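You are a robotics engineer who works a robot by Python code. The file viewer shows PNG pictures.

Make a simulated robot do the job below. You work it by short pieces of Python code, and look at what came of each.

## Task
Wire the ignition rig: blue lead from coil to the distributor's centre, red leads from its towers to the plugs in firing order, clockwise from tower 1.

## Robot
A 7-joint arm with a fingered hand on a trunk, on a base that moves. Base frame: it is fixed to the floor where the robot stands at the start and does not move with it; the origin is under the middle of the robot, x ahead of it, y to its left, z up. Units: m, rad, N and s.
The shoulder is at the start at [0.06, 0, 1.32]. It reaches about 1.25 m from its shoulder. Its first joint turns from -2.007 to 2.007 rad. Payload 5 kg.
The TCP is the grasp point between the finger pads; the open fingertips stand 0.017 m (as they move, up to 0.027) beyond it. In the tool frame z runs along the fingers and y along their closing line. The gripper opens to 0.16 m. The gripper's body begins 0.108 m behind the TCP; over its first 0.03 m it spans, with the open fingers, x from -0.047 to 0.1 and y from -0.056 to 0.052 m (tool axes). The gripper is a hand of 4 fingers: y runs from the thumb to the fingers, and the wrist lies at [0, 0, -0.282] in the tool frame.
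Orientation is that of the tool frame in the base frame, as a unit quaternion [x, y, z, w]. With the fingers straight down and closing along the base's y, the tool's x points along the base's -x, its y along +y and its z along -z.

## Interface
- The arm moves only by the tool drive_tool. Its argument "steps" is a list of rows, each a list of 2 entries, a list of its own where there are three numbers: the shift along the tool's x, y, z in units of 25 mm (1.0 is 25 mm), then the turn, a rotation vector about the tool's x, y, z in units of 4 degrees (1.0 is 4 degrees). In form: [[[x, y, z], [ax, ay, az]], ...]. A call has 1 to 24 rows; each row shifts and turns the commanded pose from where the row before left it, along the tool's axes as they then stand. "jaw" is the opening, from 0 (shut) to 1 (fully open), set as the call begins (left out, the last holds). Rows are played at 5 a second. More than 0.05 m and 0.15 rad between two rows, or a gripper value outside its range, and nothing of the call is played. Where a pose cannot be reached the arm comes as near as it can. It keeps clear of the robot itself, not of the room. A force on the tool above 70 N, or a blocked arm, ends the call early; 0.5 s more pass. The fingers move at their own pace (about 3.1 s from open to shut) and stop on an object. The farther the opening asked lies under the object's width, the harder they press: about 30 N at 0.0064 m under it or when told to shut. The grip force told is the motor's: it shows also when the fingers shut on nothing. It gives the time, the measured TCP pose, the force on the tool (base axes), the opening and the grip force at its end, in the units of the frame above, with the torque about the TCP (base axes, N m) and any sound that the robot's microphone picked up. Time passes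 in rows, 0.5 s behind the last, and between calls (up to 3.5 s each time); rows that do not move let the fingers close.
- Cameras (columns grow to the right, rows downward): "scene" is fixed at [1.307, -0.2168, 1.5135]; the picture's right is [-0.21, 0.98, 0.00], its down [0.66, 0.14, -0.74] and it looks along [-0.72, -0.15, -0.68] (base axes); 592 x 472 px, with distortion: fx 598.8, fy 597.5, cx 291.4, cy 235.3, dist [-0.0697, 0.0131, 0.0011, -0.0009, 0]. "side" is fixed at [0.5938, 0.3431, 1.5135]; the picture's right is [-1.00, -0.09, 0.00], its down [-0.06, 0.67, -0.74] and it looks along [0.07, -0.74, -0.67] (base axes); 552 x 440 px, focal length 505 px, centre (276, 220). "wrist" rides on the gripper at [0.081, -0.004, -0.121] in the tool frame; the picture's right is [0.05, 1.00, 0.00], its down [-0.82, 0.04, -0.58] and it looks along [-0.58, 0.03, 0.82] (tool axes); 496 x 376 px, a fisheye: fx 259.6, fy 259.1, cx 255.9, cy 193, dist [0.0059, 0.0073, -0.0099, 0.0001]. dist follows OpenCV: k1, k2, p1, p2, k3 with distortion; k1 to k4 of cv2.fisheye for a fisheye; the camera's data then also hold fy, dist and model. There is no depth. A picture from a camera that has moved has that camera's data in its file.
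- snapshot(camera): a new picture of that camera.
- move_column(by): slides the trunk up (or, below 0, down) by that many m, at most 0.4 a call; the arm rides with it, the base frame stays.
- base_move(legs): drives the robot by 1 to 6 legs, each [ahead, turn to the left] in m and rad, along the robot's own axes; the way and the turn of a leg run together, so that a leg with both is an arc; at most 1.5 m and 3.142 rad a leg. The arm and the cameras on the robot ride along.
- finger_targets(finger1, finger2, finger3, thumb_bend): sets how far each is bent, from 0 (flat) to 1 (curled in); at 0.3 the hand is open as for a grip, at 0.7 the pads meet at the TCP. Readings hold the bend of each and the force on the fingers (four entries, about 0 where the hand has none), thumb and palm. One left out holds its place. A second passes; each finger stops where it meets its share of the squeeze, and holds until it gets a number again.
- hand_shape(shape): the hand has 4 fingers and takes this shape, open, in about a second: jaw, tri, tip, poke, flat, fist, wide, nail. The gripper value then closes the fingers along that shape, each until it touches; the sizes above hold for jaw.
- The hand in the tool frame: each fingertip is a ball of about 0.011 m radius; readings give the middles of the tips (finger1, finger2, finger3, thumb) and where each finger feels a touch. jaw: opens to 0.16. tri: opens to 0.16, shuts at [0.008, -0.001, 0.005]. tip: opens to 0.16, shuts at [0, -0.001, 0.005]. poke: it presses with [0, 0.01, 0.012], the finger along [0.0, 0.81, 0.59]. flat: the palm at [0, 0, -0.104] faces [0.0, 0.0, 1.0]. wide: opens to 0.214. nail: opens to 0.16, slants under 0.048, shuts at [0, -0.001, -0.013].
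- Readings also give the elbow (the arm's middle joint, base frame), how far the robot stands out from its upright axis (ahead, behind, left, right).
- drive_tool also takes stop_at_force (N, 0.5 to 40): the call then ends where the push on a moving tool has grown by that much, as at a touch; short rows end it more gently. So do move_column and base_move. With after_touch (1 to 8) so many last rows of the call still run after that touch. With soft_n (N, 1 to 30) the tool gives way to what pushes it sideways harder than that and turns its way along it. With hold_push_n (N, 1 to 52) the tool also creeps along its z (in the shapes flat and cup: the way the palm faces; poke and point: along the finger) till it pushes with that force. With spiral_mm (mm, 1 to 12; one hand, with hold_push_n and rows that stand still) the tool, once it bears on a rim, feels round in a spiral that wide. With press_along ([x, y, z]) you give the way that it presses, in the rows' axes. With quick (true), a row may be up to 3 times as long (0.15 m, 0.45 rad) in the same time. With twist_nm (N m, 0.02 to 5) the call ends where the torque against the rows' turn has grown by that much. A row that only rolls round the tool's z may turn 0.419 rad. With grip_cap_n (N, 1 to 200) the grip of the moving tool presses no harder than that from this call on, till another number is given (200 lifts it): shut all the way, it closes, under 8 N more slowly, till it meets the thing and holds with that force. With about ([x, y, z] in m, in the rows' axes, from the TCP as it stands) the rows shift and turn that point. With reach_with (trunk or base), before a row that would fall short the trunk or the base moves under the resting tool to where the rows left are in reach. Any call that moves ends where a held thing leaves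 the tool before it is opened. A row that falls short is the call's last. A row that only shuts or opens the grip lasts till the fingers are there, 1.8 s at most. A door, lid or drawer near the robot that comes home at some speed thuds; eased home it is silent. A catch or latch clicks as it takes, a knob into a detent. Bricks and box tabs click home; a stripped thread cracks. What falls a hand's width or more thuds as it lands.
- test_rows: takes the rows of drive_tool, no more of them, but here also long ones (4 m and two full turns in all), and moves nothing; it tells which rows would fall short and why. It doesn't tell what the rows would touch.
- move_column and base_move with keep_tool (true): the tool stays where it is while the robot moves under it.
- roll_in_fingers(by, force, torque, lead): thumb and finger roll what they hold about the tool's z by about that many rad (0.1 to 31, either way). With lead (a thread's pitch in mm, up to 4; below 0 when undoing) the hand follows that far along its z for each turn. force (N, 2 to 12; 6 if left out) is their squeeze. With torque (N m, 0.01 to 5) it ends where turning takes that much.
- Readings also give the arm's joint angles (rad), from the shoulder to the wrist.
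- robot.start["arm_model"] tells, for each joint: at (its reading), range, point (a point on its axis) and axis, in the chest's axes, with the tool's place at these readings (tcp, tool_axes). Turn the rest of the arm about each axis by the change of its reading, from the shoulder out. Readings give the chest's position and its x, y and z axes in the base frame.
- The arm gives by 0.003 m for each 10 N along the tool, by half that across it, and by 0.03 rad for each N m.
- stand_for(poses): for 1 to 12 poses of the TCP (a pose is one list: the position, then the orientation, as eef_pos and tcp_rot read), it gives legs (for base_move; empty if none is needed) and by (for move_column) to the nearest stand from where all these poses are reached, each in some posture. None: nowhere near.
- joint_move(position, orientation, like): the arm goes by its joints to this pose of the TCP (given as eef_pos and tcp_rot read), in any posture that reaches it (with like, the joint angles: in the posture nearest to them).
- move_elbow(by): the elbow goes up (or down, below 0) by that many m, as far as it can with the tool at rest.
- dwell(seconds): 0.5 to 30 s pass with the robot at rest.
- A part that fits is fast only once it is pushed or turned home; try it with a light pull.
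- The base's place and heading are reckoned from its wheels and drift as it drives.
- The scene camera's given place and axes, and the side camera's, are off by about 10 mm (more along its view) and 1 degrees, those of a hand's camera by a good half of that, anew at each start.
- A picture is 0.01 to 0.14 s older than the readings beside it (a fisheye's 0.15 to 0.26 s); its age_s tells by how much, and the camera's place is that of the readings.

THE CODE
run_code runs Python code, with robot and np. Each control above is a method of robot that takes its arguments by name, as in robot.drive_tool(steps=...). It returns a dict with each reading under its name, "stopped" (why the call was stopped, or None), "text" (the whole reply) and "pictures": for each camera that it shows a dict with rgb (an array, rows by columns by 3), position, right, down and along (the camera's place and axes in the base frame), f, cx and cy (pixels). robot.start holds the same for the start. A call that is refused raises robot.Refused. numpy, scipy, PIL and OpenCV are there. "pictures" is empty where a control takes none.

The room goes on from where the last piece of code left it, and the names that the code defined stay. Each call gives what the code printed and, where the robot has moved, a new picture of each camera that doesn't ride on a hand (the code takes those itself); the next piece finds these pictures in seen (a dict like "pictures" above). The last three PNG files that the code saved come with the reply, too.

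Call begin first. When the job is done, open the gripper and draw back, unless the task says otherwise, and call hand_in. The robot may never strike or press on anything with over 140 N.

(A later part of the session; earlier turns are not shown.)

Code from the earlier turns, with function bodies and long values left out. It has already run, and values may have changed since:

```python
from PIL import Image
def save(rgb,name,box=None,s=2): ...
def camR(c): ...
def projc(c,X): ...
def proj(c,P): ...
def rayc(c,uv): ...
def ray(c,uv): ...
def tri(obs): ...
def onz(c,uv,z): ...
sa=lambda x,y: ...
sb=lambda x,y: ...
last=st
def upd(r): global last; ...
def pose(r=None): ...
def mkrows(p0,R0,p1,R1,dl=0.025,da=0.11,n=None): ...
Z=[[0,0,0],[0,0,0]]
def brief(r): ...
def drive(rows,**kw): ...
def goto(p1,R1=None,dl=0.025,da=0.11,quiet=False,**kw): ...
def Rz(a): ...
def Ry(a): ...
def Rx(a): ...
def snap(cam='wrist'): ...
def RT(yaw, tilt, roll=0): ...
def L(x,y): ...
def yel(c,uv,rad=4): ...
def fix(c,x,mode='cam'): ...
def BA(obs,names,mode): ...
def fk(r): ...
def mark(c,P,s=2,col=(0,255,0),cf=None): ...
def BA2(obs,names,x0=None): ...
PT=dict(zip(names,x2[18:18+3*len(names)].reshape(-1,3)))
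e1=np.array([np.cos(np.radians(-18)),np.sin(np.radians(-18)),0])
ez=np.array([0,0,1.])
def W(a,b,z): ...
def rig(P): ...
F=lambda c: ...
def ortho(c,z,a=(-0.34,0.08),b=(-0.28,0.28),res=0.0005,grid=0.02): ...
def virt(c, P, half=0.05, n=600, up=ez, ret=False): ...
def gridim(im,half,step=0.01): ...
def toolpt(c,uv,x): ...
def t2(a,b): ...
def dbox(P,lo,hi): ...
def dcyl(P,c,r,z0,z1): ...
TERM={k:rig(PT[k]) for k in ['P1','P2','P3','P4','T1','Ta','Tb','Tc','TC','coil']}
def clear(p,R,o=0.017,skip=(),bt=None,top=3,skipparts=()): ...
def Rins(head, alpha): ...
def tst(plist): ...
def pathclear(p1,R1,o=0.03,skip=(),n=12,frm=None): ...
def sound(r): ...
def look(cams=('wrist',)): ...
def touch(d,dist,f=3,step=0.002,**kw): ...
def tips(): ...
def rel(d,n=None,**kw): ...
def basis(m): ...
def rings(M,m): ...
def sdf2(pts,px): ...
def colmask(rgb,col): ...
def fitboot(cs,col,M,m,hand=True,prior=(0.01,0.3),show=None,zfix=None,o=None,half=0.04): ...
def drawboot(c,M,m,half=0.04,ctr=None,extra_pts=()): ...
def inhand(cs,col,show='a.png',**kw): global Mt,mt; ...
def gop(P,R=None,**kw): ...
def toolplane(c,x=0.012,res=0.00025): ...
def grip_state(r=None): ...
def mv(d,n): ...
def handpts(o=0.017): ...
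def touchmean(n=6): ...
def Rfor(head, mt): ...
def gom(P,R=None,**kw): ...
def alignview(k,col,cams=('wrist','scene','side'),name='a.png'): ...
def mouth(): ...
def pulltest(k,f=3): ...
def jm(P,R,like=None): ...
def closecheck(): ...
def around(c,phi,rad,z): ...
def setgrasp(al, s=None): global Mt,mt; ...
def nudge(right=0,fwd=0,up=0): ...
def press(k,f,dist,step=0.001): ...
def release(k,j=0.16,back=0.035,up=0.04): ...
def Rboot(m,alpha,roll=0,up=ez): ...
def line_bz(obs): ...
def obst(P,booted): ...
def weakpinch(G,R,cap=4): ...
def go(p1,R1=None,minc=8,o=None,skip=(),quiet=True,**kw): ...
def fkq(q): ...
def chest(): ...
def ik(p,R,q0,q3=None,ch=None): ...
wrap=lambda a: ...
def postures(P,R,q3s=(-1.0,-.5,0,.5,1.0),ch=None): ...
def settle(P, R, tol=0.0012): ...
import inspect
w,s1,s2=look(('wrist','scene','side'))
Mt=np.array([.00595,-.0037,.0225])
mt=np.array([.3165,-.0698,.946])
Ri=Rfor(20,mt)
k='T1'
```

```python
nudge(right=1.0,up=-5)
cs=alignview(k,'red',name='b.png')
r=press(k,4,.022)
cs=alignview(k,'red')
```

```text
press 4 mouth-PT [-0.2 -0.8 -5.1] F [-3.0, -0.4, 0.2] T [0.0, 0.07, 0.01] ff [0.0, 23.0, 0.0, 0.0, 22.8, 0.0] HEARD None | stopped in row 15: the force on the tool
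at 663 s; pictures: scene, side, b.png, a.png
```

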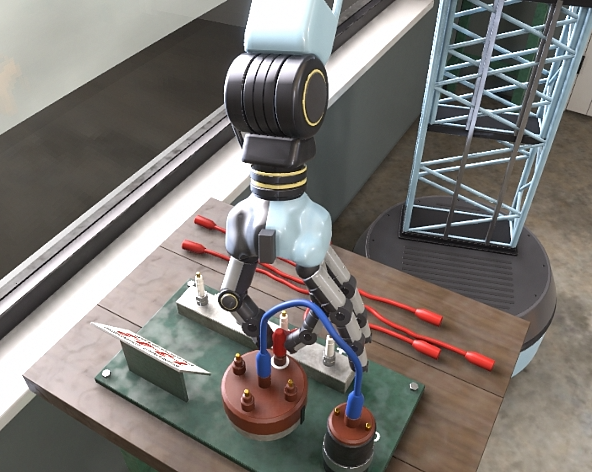

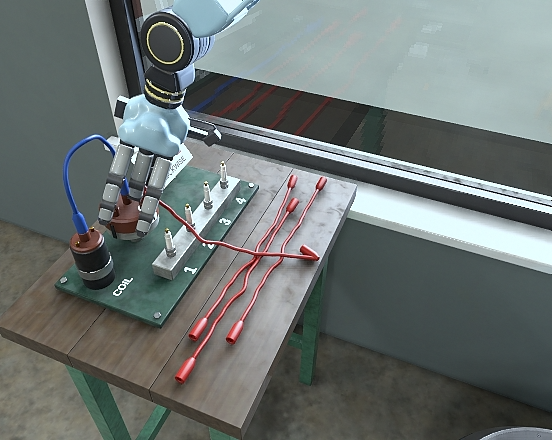

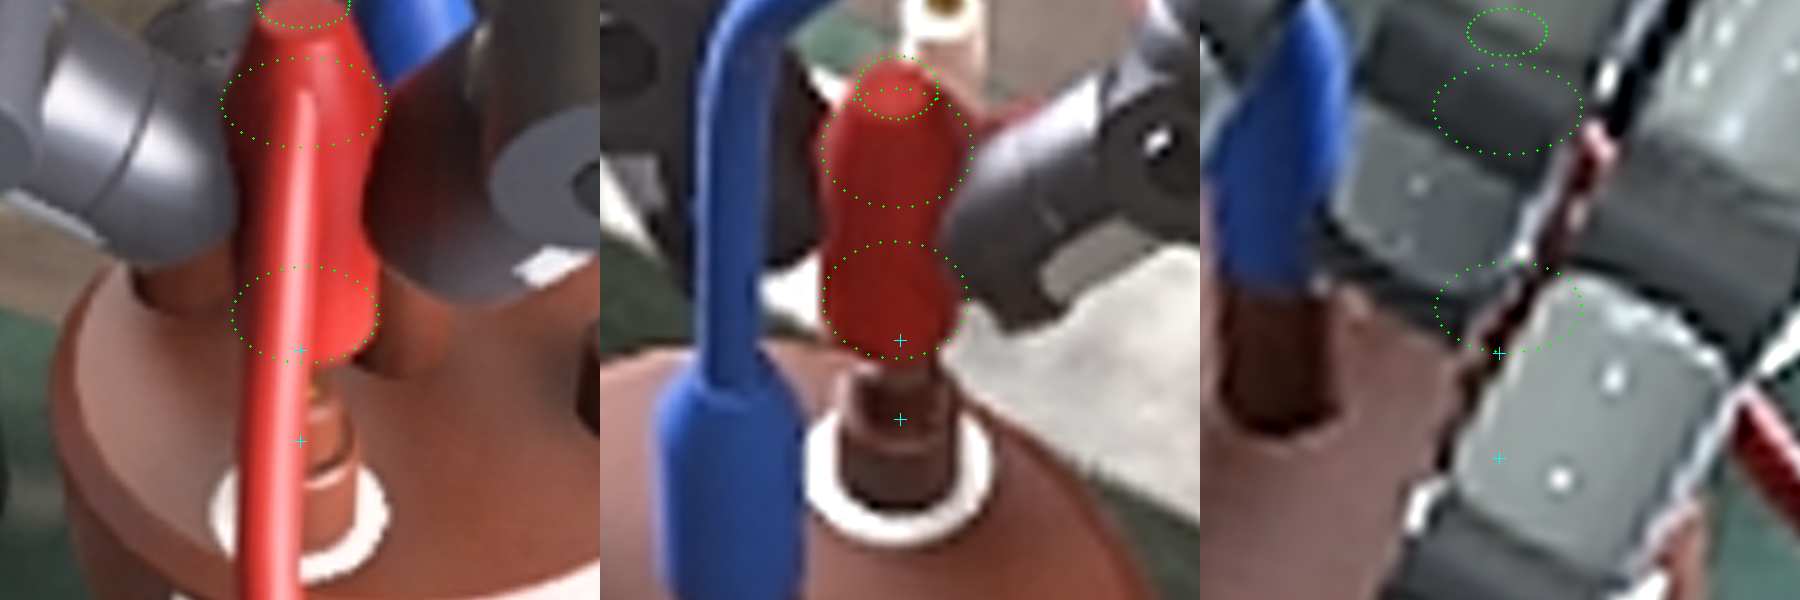

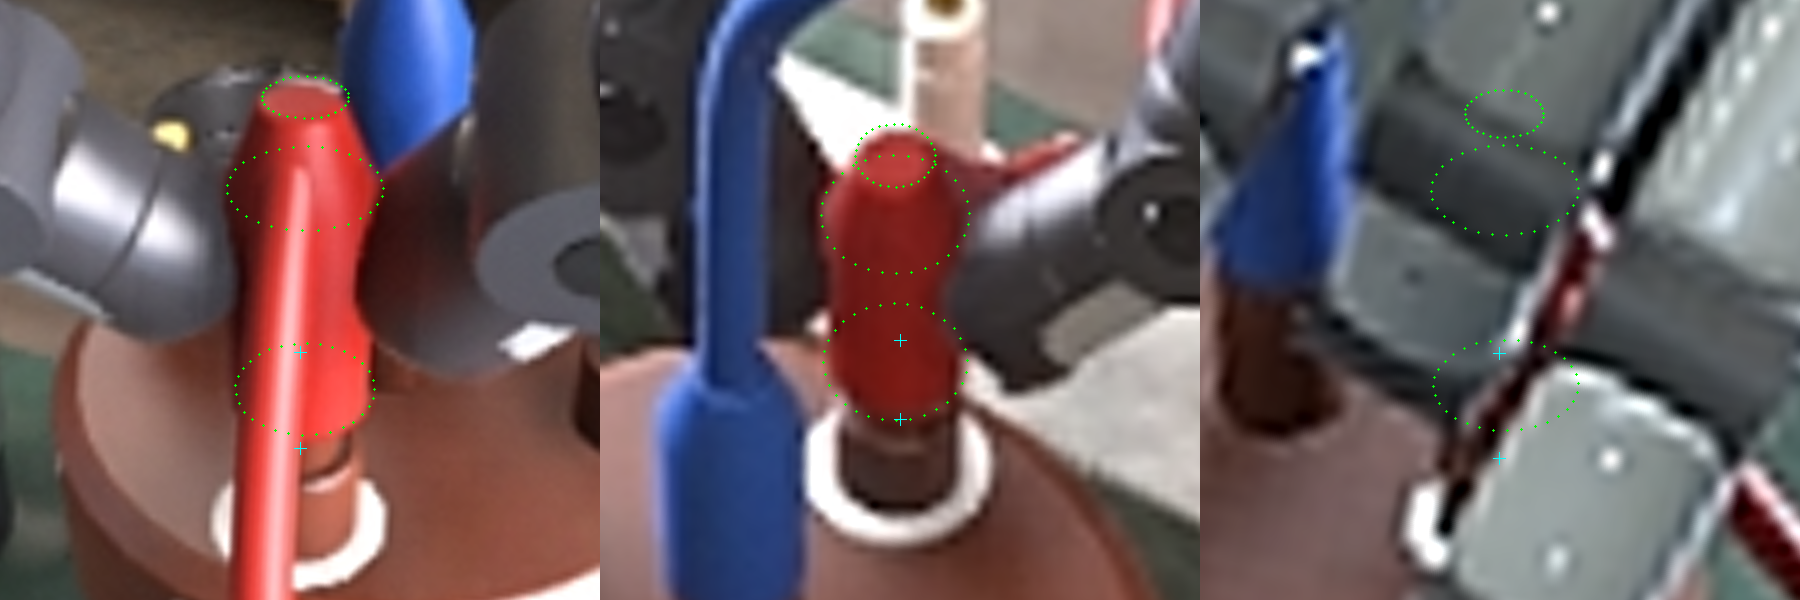

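```python
nudge(fwd=-0.7)
r=press(k,12,.014,.0007)
cs=alignview(k,'red')
```

```text
press 12 mouth-PT [  0.3  -0.3 -11.3] F [-3.4, 1.4, -1.1] T [0.05, 0.04, 0.03] ff [0.1, 23.5, 0.0, 0.0, 22.6, 0.0] HEARD None | stopped in row 17: the force on the tool
at 668 s; pictures: scene, side, a.png
```

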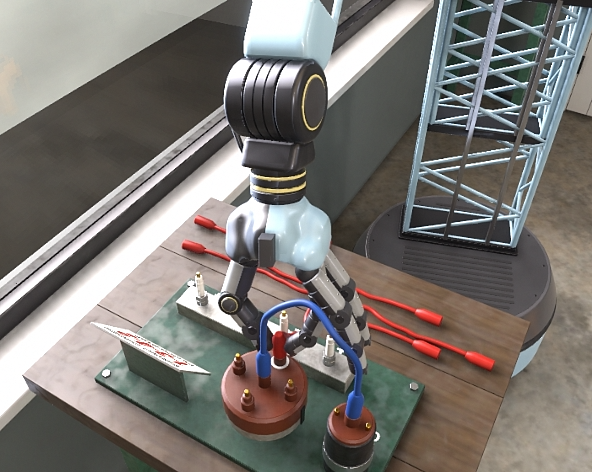

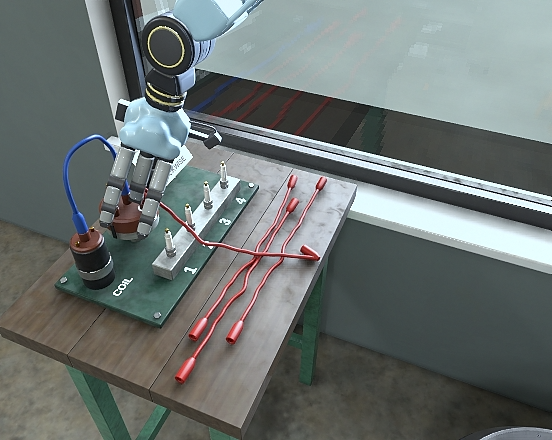

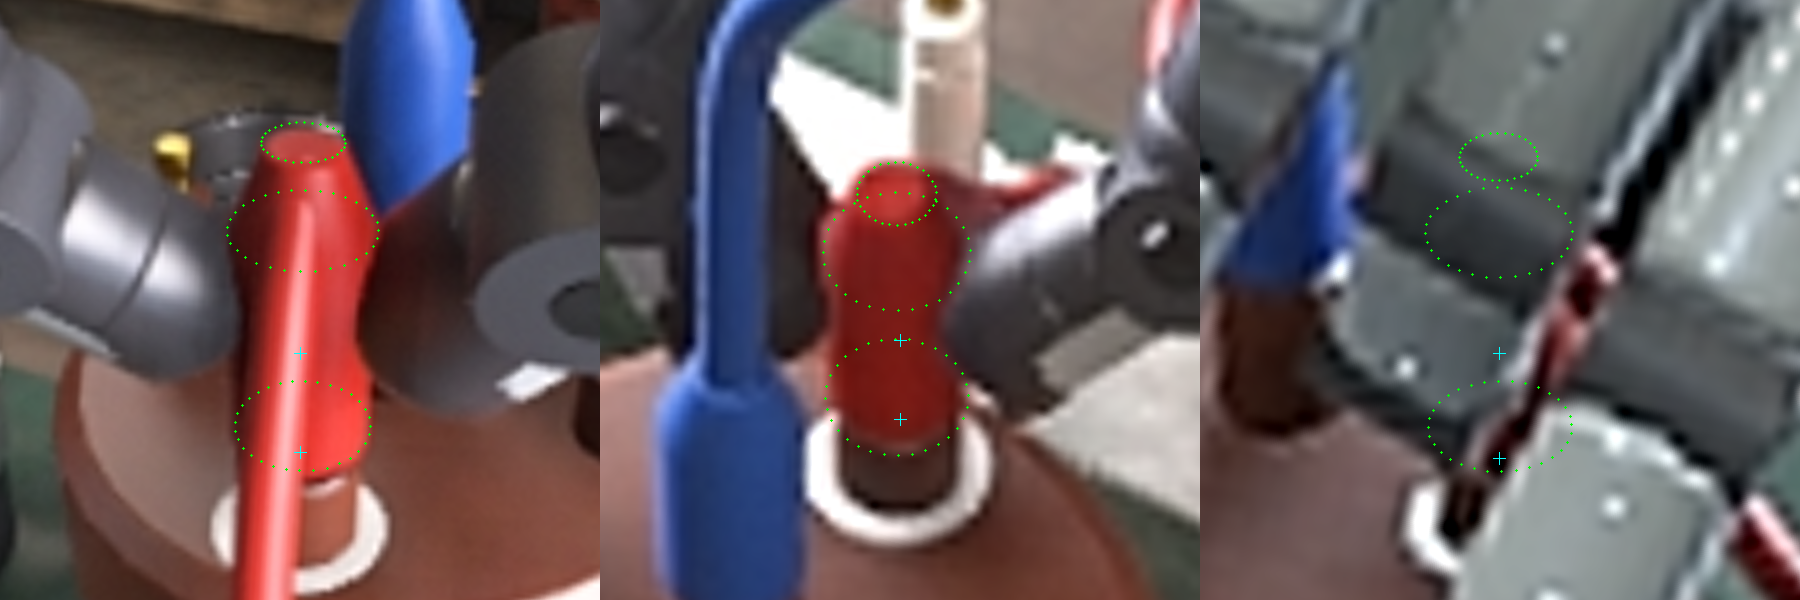

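```python
def relieve(gain=0.00018,maxd=0.001):
    r=upd(robot.dwell(seconds=0.6));f=np.array(r.get('mean force',r['contact_force']));d=np.array([f[0],f[1],0])*gain
    n=np.linalg.norm(d)
    if n>maxd:d*=maxd/n
    print('  side force',f.round(1),'shift',(d*1000).round(2))
    if n>0.0002:
        p,R=pose();drive(mkrows(p,R,p+d,R,n=2))
print([k_ for k_ in last.keys()])
relieve()
r=press(k,16,.012,.0006)
cs=alignview(k,'red')
```

```text
['stopped', 'text', 'clock', 'eef_pos', 'tcp_rot', 'contact_force', 'mean force', 'ft_torque', 'opening', 'finger_force', 'shape', 'bend', 'finger forces', 'fingertips', 'touch', 'joint angles', 'elbow', 'trunk travel left (down, up)', 'robot x, y, heading', 'stands out', 'chest position', 'chest axes', 'pictures']
  side force [-1.8  1.9 -0.6] shift [-0.32  0.35  0.  ]
press 16 mouth-PT [  0.9  -1.3 -12.3] F [-2.7, 1.3, 3.8] T [0.02, 0.0, 0.02] ff [0.1, 25.1, 0.0, 0.0, 24.0, 0.1] HEARD snap | stopped in row 21: the force on the tool
at 674 s; pictures: scene, side, a.png
```

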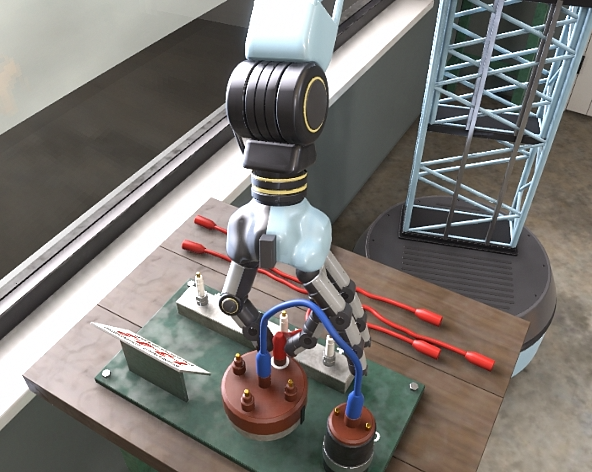

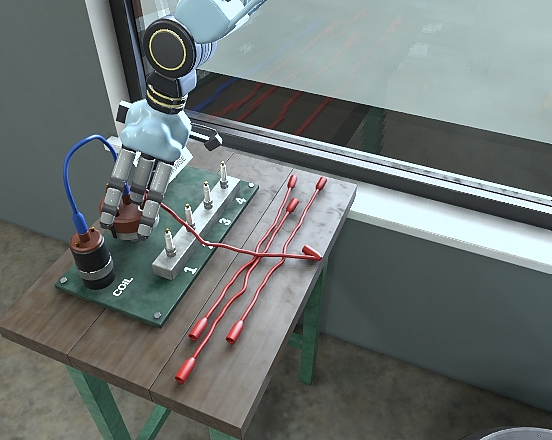

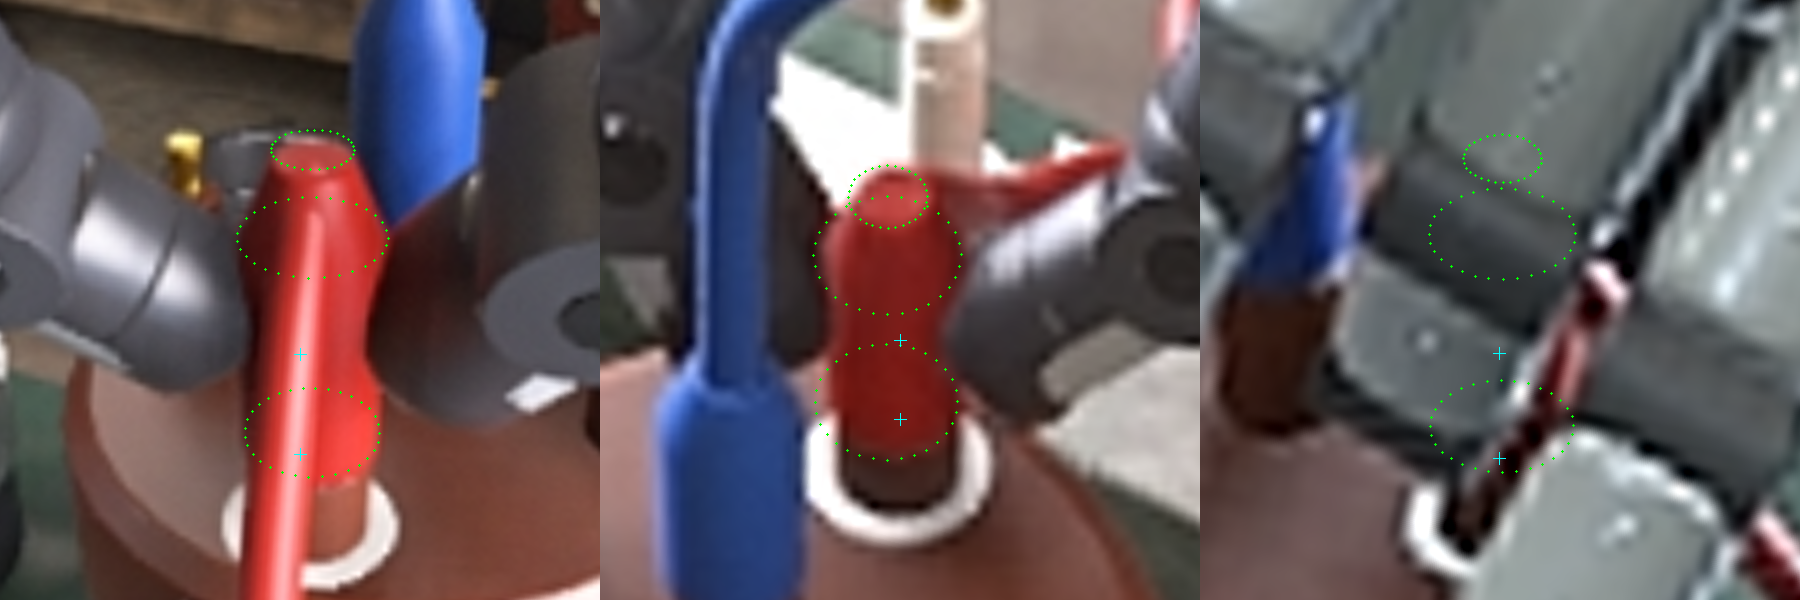

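```python
pulltest(k,4)
release(k,back=0.02,up=0.05)
gop(W(-.15,-.01,1.03),Rins(15,20))
gop(W(-.33,-.03,.92),Rins(10,20))
wa,s1,s2=look(('wrist','scene','side'));save(wa['rgb'],'a.png');save(s2['rgb'],'b.png',box=(60,120,380,340),s=3)
```

```text
touch: moved 0.3 pin [-0.0358  0.0001  0.9357] F [-0.6, 1.2, -1.2] ff [0.0, 23.5, 0.1, 0.1, 23.0, 0.1] op 0.0117 | stopped in row 8: the force on the tool changed by as much as was asked; the commanded pose now lies on the row's line, as far along as the tool got {'touch': [None, [-0.0009, 0.0072, 0.0041], None, [0.0002, -0.0091, 0.004]], 'stopped in row 8': "the force on the tool changed by as much as was asked; the commanded pose now lies on the row's line, as far along as the tool got"}
pull: rose 0.3 stopped None
touch: moved 0.1 pin [-0.0356 -0.      0.9356] F [-1.0, 1.5, 1.0] ff [0.0, 23.6, 0.0, 0.0, 23.2, 0.0] op 0.0117 | stopped in row 7: the force on the tool changed by as much as was asked; the commanded pose now lies on the row's line, as far along as the tool got {'touch': [None, [-0.0005, 0.0072, 0.0046], None, [-0.0004, -0.0086, 0.0043]], 'stopped in row 7': "the force on the tool changed by as much as was asked; the commanded pose now lies on the row's line, as far along as the tool got"}
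reseat mouth-PT [  0.679   -1.3246 -12.1113] None
  t 680.6 op 0.0269 F 0.1 [0.1, 0.0, 0.0, 0.1, 0.0, 0.0] tips [[30.1, 123.5, -15.3], [0.3, 23.4, 5.6], [-30.9, 124.2, -15.0], [-0.4, -26.8, 4.2]] touch [] 
at [-0.0528 -0.011   0.9839] err 1.5mm 0.1deg clr (14.2, 'ttip', 'Tc') F [0.4, -0.1, 0.2] q [0.75, 1.054, 0.494, 1.396, -0.368, 0.499, -1.841] elb [-0.5  -0.13  1.53]  
at [-0.1491 -0.0083  1.031 ] err 2.2mm 0.3deg clr (17.2, 'ftip', 'T1') F [-0.5, 0.0, 0.1] q [0.698, 0.803, 0.367, 1.749, -0.379, 0.321, -1.655] elb [-0.56 -0.09  1.64]  
at [-0.3313 -0.0297  0.9208] err 1.6mm 0.6deg clr (102.4, 'i1', 'table') F [0.8, 0.8, 0.4] q [0.564, 0.798, 0.073, 2.192, -0.389, -0.195, -1.56] elb [-0.55 -0.05  1.64]
at 688 s; pictures: scene, side, a.png, b.png
```

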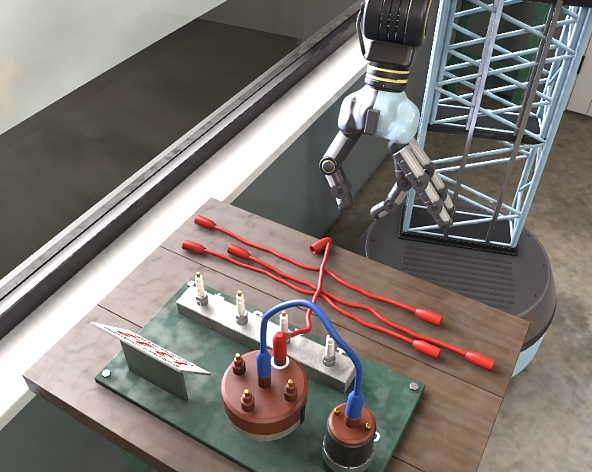

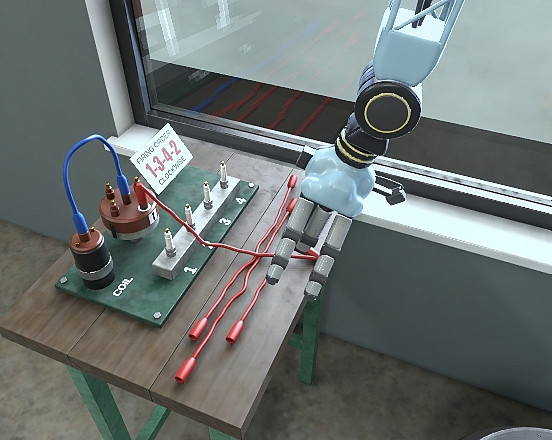

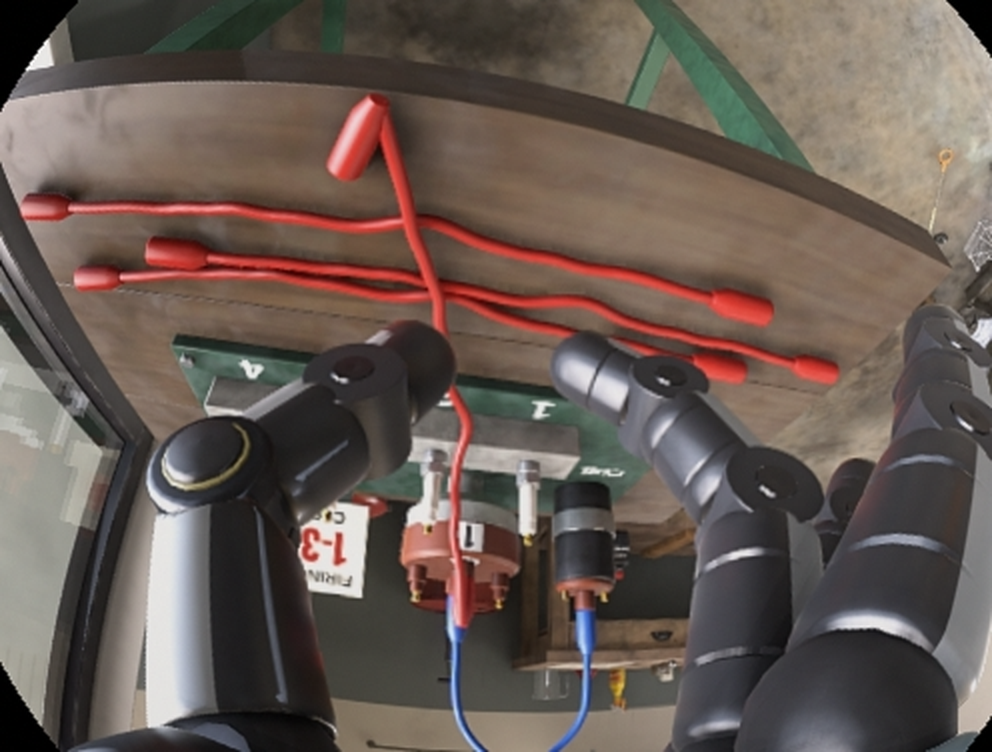

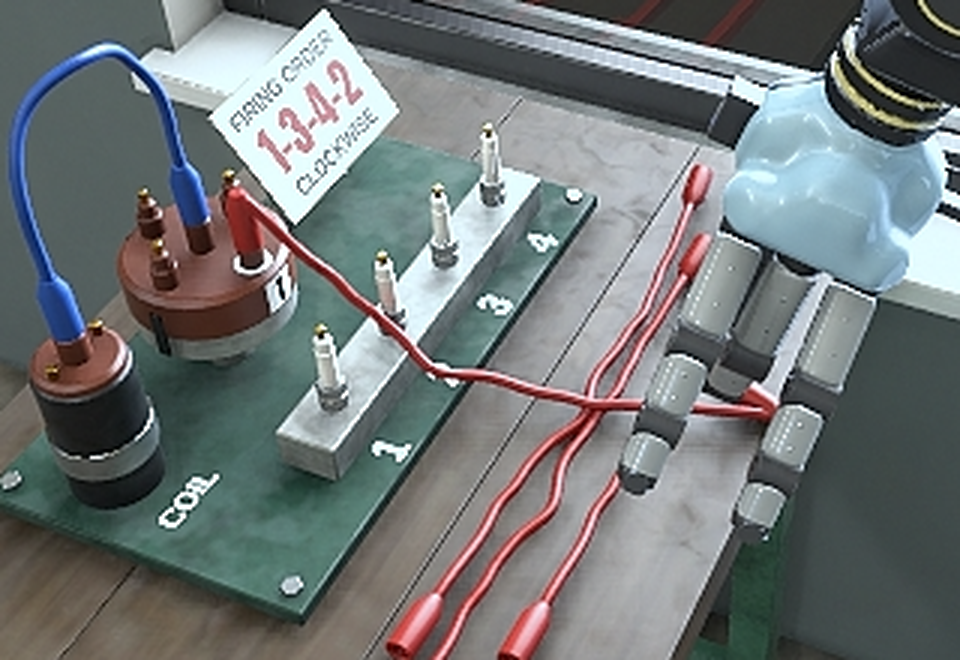

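```python
gop(W(-.25,-.11,.89),Rins(10,5))
wb,=look()
gop(W(-.25,.0,.89),Rins(10,5))
wc,=look()
ims=[ortho(c,.812,a=(-.38,-.14),b=(-.14,.04),res=.0003) for c in (wb,wc)]
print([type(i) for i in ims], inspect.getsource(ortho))
Image.fromarray(np.hstack([np.array(i) for i in ims])).save('a.png')
```

```text
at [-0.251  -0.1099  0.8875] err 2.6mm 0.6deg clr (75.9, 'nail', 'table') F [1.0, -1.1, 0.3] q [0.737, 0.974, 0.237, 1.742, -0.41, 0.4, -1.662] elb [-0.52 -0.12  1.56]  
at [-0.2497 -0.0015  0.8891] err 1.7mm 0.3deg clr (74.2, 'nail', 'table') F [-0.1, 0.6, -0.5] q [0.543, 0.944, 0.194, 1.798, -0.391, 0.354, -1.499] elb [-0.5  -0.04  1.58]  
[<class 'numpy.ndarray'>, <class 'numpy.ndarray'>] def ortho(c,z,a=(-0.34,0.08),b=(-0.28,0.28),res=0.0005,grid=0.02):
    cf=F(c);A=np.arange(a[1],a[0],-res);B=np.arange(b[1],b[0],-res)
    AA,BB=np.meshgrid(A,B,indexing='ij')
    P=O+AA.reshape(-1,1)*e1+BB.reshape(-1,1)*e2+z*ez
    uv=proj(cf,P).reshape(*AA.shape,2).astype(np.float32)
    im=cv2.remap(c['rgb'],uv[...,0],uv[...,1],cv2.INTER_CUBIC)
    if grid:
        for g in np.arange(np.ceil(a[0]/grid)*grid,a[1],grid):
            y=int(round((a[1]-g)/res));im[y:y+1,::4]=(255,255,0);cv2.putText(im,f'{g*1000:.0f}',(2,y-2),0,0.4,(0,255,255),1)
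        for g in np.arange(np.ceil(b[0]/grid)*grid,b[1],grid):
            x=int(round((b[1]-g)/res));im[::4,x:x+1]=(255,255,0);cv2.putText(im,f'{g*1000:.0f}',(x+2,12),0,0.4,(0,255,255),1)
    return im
at 691 s; pictures: scene, side, a.png
```

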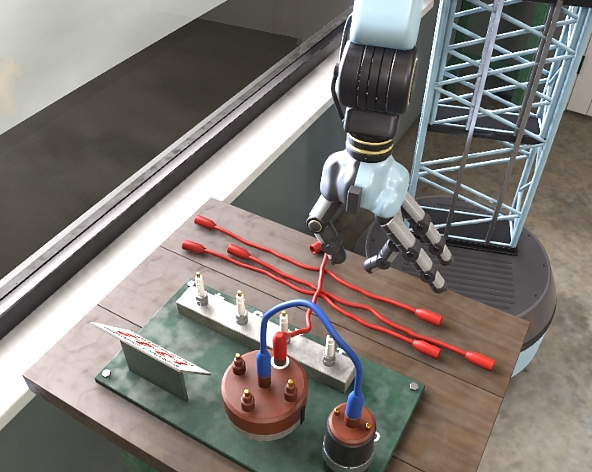

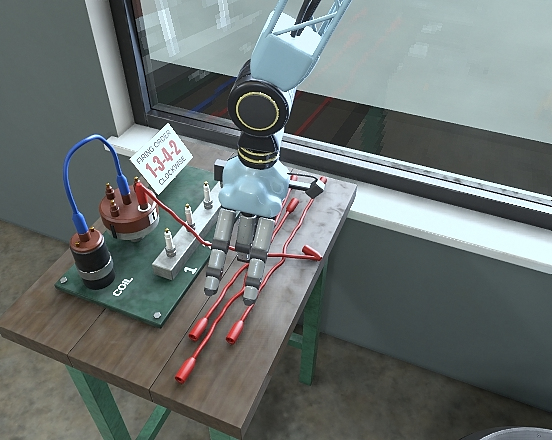

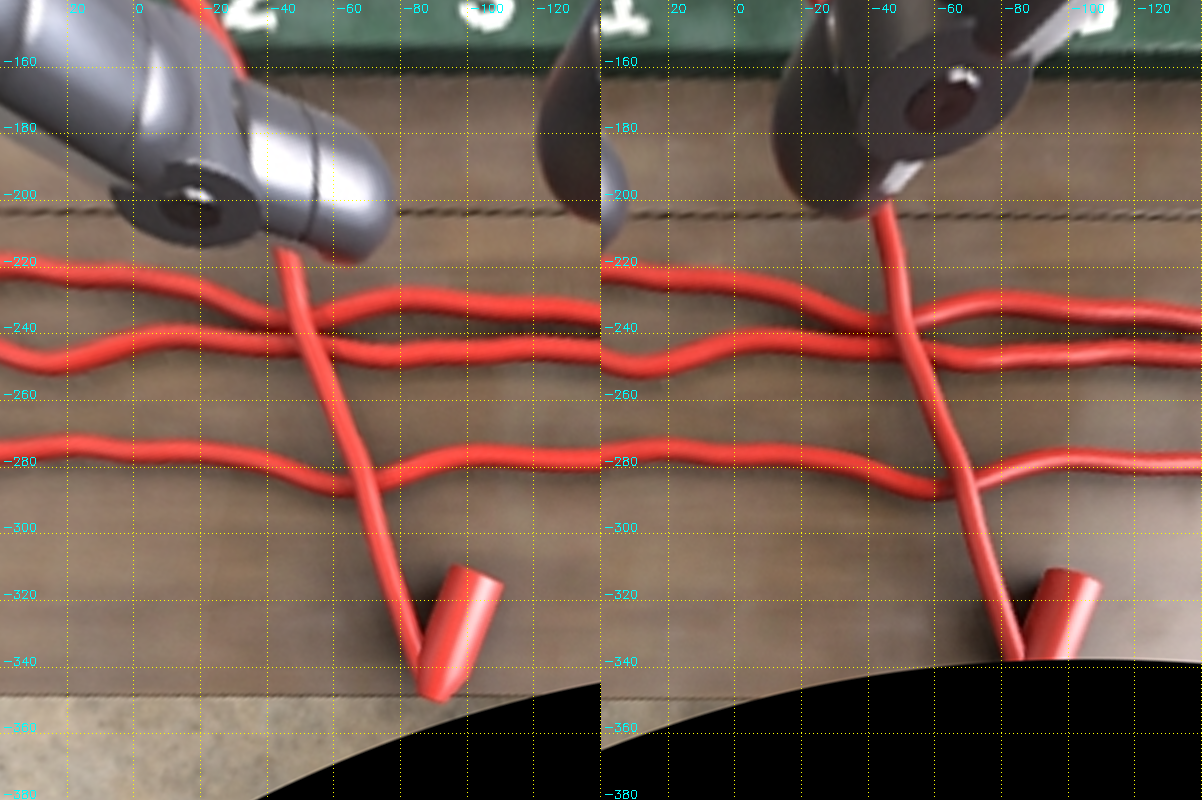

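```python
R=Rins(12,0);G=W(-.261,-.0595,.813)
drive([Z]*3,jaw=0.115)
gop(G+.04*ez,R)
gop(G+.012*ez,R,minc=1,dl=.01)
w=settle(G+.012*ez,R)
save(w['rgb'],'a.png')
touch(-ez,0.018,2.5,0.0015)
w,=look();save(w['rgb'],'b.png')
```

```text
at [-0.2606 -0.0599  0.8537] err 0.9mm 0.3deg clr (39.5, 'nail', 'table') F [0.2, 0.4, 0.8] q [0.632, 1.026, 0.209, 1.723, -0.426, 0.435, -1.6] elb [-0.49 -0.09  1.54]  
at [-0.2607 -0.0587  0.8233] err 1.9mm 0.3deg clr (11.5, 'nail', 'table') F [0.2, 0.7, -0.5] q [0.616, 1.075, 0.192, 1.698, -0.435, 0.407, -1.588] elb [-0.48 -0.08  1.52]  
  settle err [-0.5 -1.   1.2]
touch: moved 11.5 pin [-0.2615 -0.0594  0.8136] F [-0.5, -1.2, 1.0] ff [0.0, 0.0, 0.1, 0.0, 0.8, 0.0] op 0.0198 | stopped in row 10: the force on the tool changed by as much as was asked; the commanded pose now lies on the row's line, as far along as the tool got {'touch': [None, None, None, [0.0043, -0.0239, 0.0193]], 'stopped in row 10': "the force on the tool changed by as much as was asked; the commanded pose now lies on the row's line, as far along as the tool got"}
at 699 s; pictures: scene, side, a.png, b.png
```

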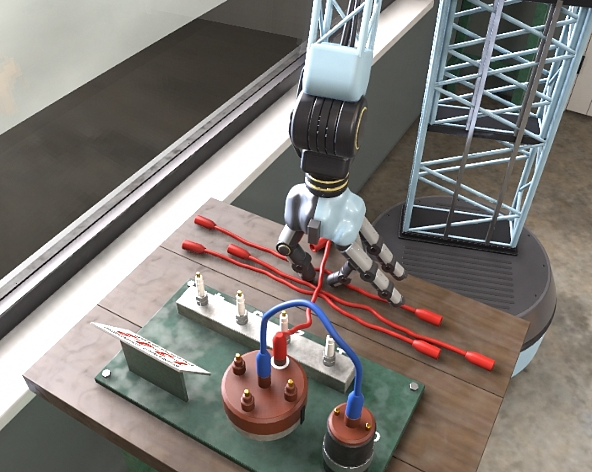

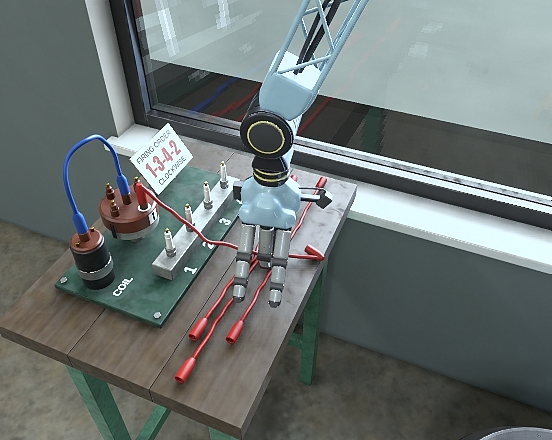

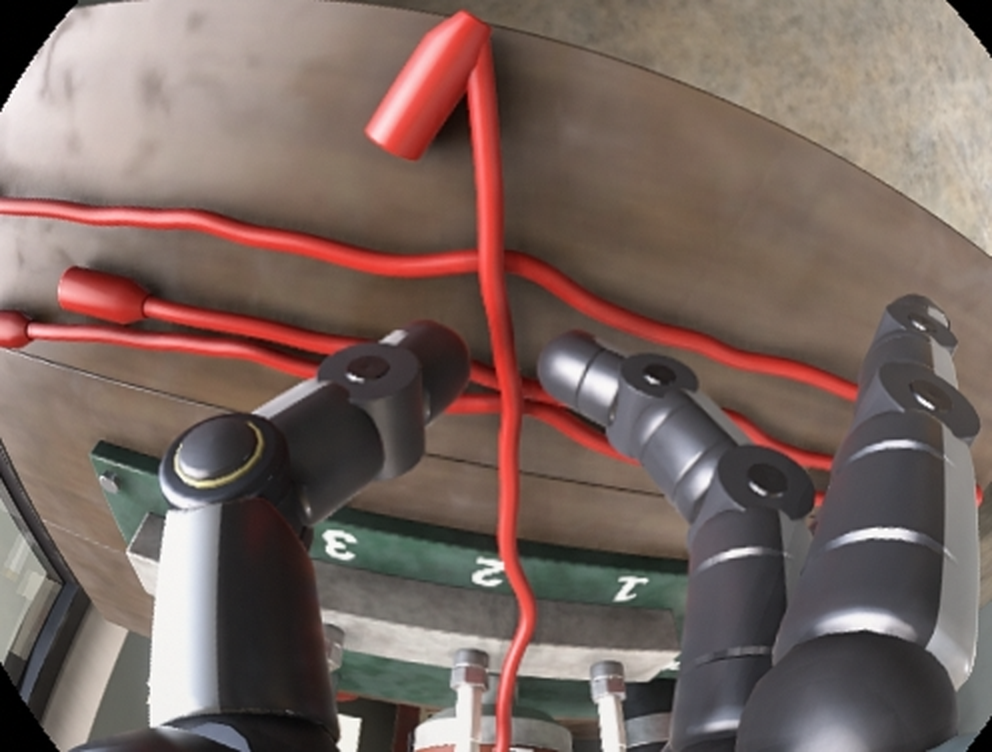

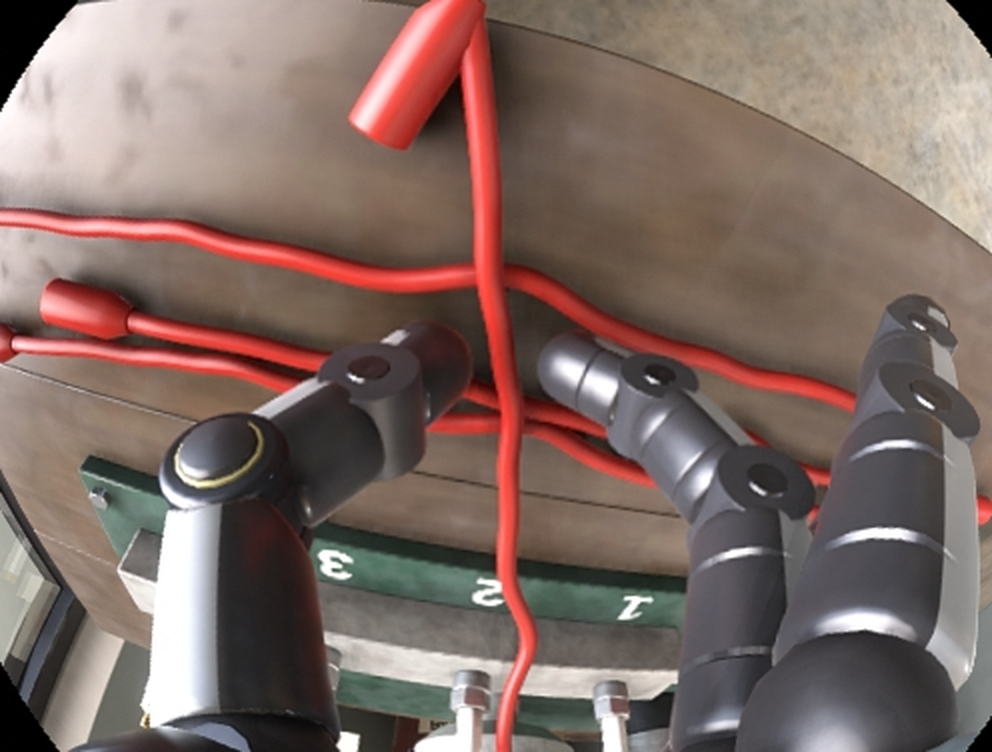

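```python
r=drive([Z]*3,jaw=0,grip_cap_n=5);r=drive([Z]*2);grip_state()
rel(.004*ez,n=2);touchmean(3)
rel(.016*ez+.004*e1,n=4);touchmean(3)
w,=look();save(w['rgb'],'a.png')
```

```text
t 701.8 op 0.0 F 5.1 [0.1, 0.1, 0.0, 0.0, 4.3, 0.0] tips [[29.8, 103.2, 0.2], [0.0, 11.7, 8.1], [-29.6, 99.7, 2.6], [0.2, -13.4, 6.7]] touch [None, None, None, [3.0, -16.6, 19.3]] 
rel [0. 0. 4.] pin [-0.2606 -0.0585  0.8172] F [0.3, -0.2, 0.1] ff [0.0, 0.0, 0.0, 0.1, 0.1, 0.0] op 0.0 4.6 |  
no two-sided touch None
rel [ 3.8 -1.2 16. ] pin [-0.2583 -0.0605  0.835 ] F [-0.7, -0.9, -0.2] ff [0.0, 0.0, 0.1, 0.0, 0.0, 0.1] op 0.0 4.6 |  
no two-sided touch None
at 707 s; pictures: scene, side, a.png
```

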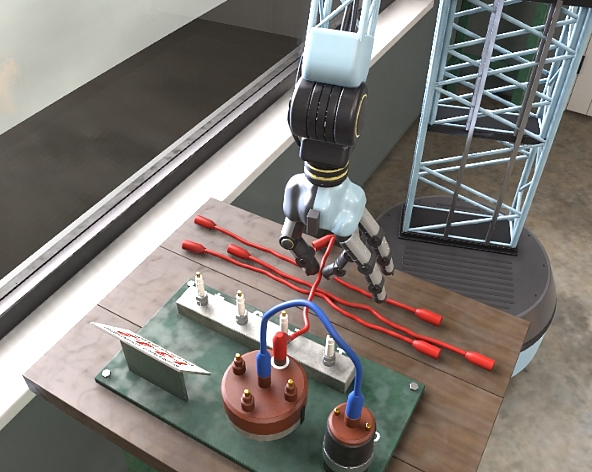

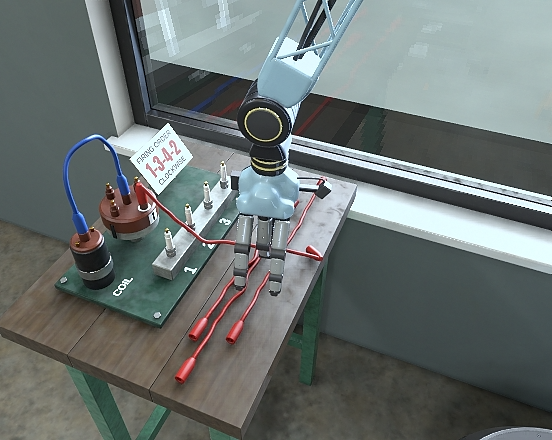

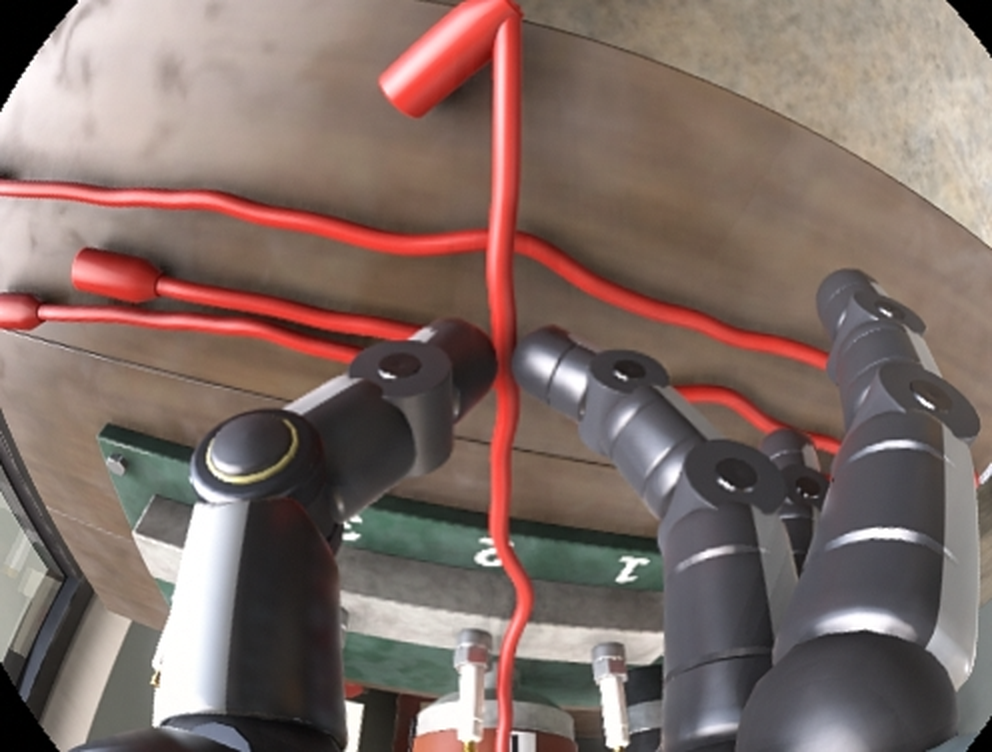

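```python
gop(W(-.268,-.055,.86),dl=.006,stop_at_force=4)
w1,=look()
gop(W(-.278,-.05,.90),dl=.008,stop_at_force=4)
w,s1,s2=look(('wrist','scene','side'));save(w['rgb'],'a.png');save(s2['rgb'],'b.png',box=(100,140,380,340),s=3);save(s1['rgb'],'c.png',box=(230,160,430,380),s=4)
```

```text
at [-0.267  -0.0546  0.8584] err 2.0mm 0.4deg clr (21.3, 'nail', 'table') F [-0.7, 0.2, -0.4] q [0.618, 1.011, 0.204, 1.742, -0.431, 0.435, -1.581] elb [-0.49 -0.08  1.55]  
at [-0.2782 -0.0498  0.9009] err 0.9mm 0.1deg clr (44.9, 'nail', 'table') F [-0.9, -0.7, -1.1] q [0.63, 0.929, 0.222, 1.805, -0.422, 0.457, -1.581] elb [-0.51 -0.08  1.58]
at 713 s; pictures: scene, side, a.png, b.png, c.png
```

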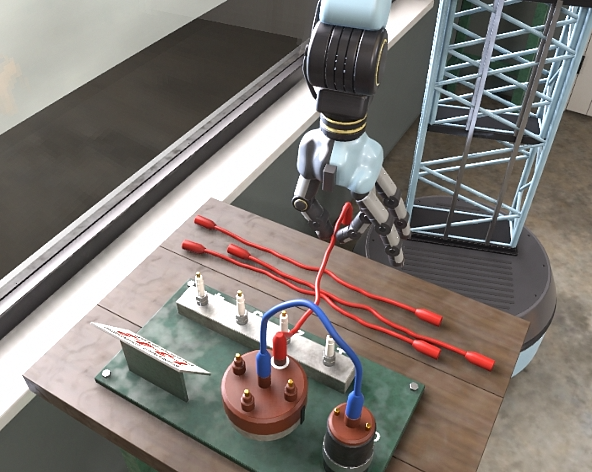

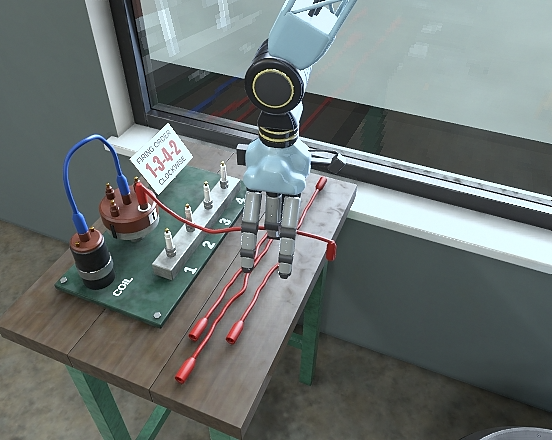

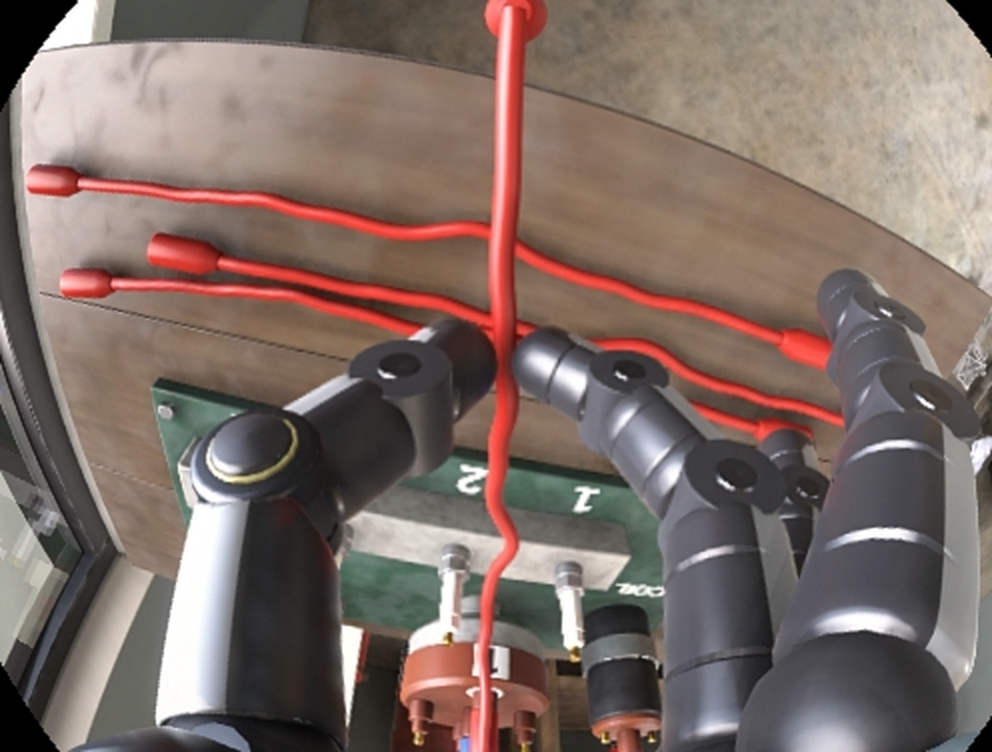

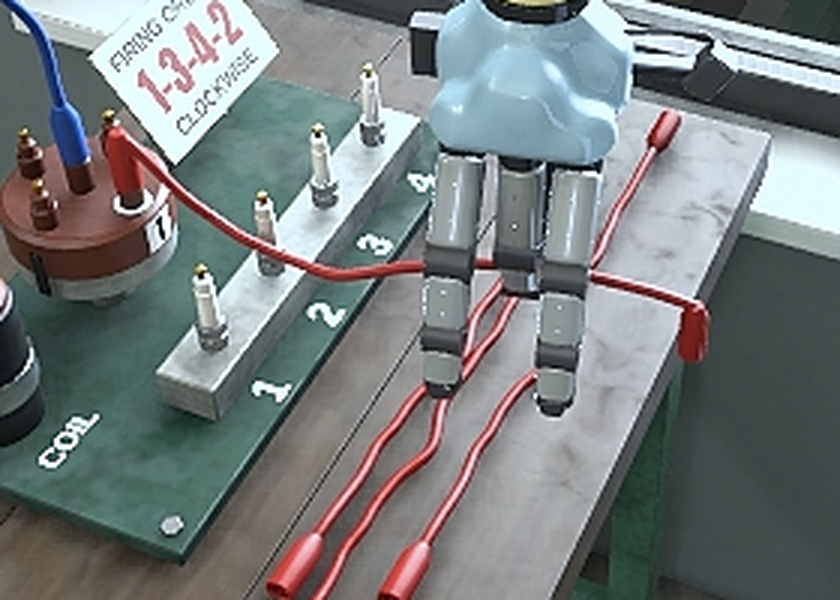

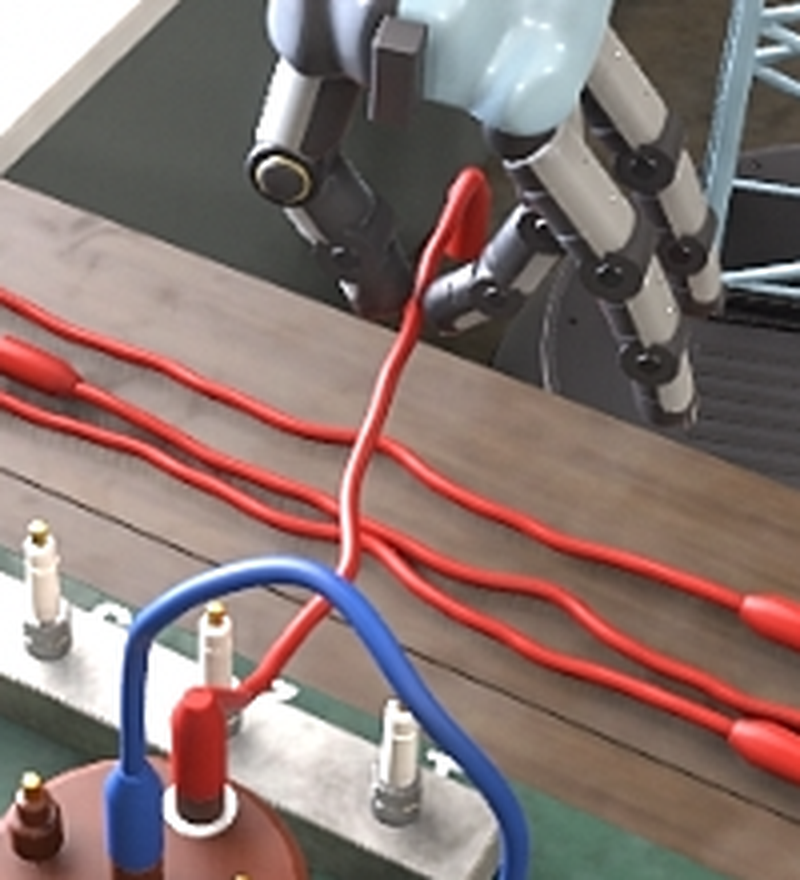

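```python
c0=TERM['T1'][:2]
gop(around(c0,191,.262,1.0),Rins(11,0),dl=.015,stop_at_force=4)
for ph in (175,160,145,128,112):
    gop(around(c0,ph,.262,1.0),Rins(ph-180,0),dl=.015,stop_at_force=4)
w,s1,s2=look(('wrist','scene','side'));save(w['rgb'],'a.png')
```

```text
at [-0.2935 -0.0489  0.9998] err 1.2mm 0.3deg clr (87.3, 'nail', 'table') F [-0.3, 0.7, 0.0] q [0.684, 0.749, 0.284, 1.885, -0.375, 0.557, -1.597] elb [-0.57 -0.08  1.66]  
at [-0.297   0.0239  0.9999] err 1.1mm 0.1deg clr (183.5, 'i3', 'P1') F [-0.3, 0.7, 0.3] q [0.52, 0.728, 0.215, 1.911, -0.279, 0.532, -1.283] elb [-0.56 -0.02  1.66]  
at [-0.2807  0.0883  1.0009] err 2.2mm 0.1deg clr (184.1, 'i3', 'P1') F [-0.9, 1.1, -0.9] q [0.363, 0.742, 0.15, 1.862, -0.19, 0.553, -0.998] elb [-0.55  0.03  1.66]  
at [-0.2514  0.1502  0.999 ] err 1.3mm 0.2deg clr (177.9, 'i3', 'blue') F [-0.3, 0.7, -0.5] q [0.223, 0.785, 0.086, 1.758, -0.101, 0.606, -0.724] elb [-0.54  0.09  1.64]  
at [-0.1969  0.2065  1.0012] err 1.2mm 0.4deg clr (145.9, 'i3', 'blue') F [0.6, 0.9, -1.1] q [0.101, 0.866, 0.009, 1.567, -0.012, 0.705, -0.431] elb [-0.52  0.13  1.61]  
at [-0.1345  0.2438  0.9995] err 1.0mm 0.4deg clr (121.4, 'i3', 'blue') F [-0.2, 0.2, -0.1] q [0.037, 0.983, -0.054, 1.314, 0.059, 0.85, -0.182] elb [-0.5   0.17  1.56]
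at 735 s; pictures: scene, side, a.png
```

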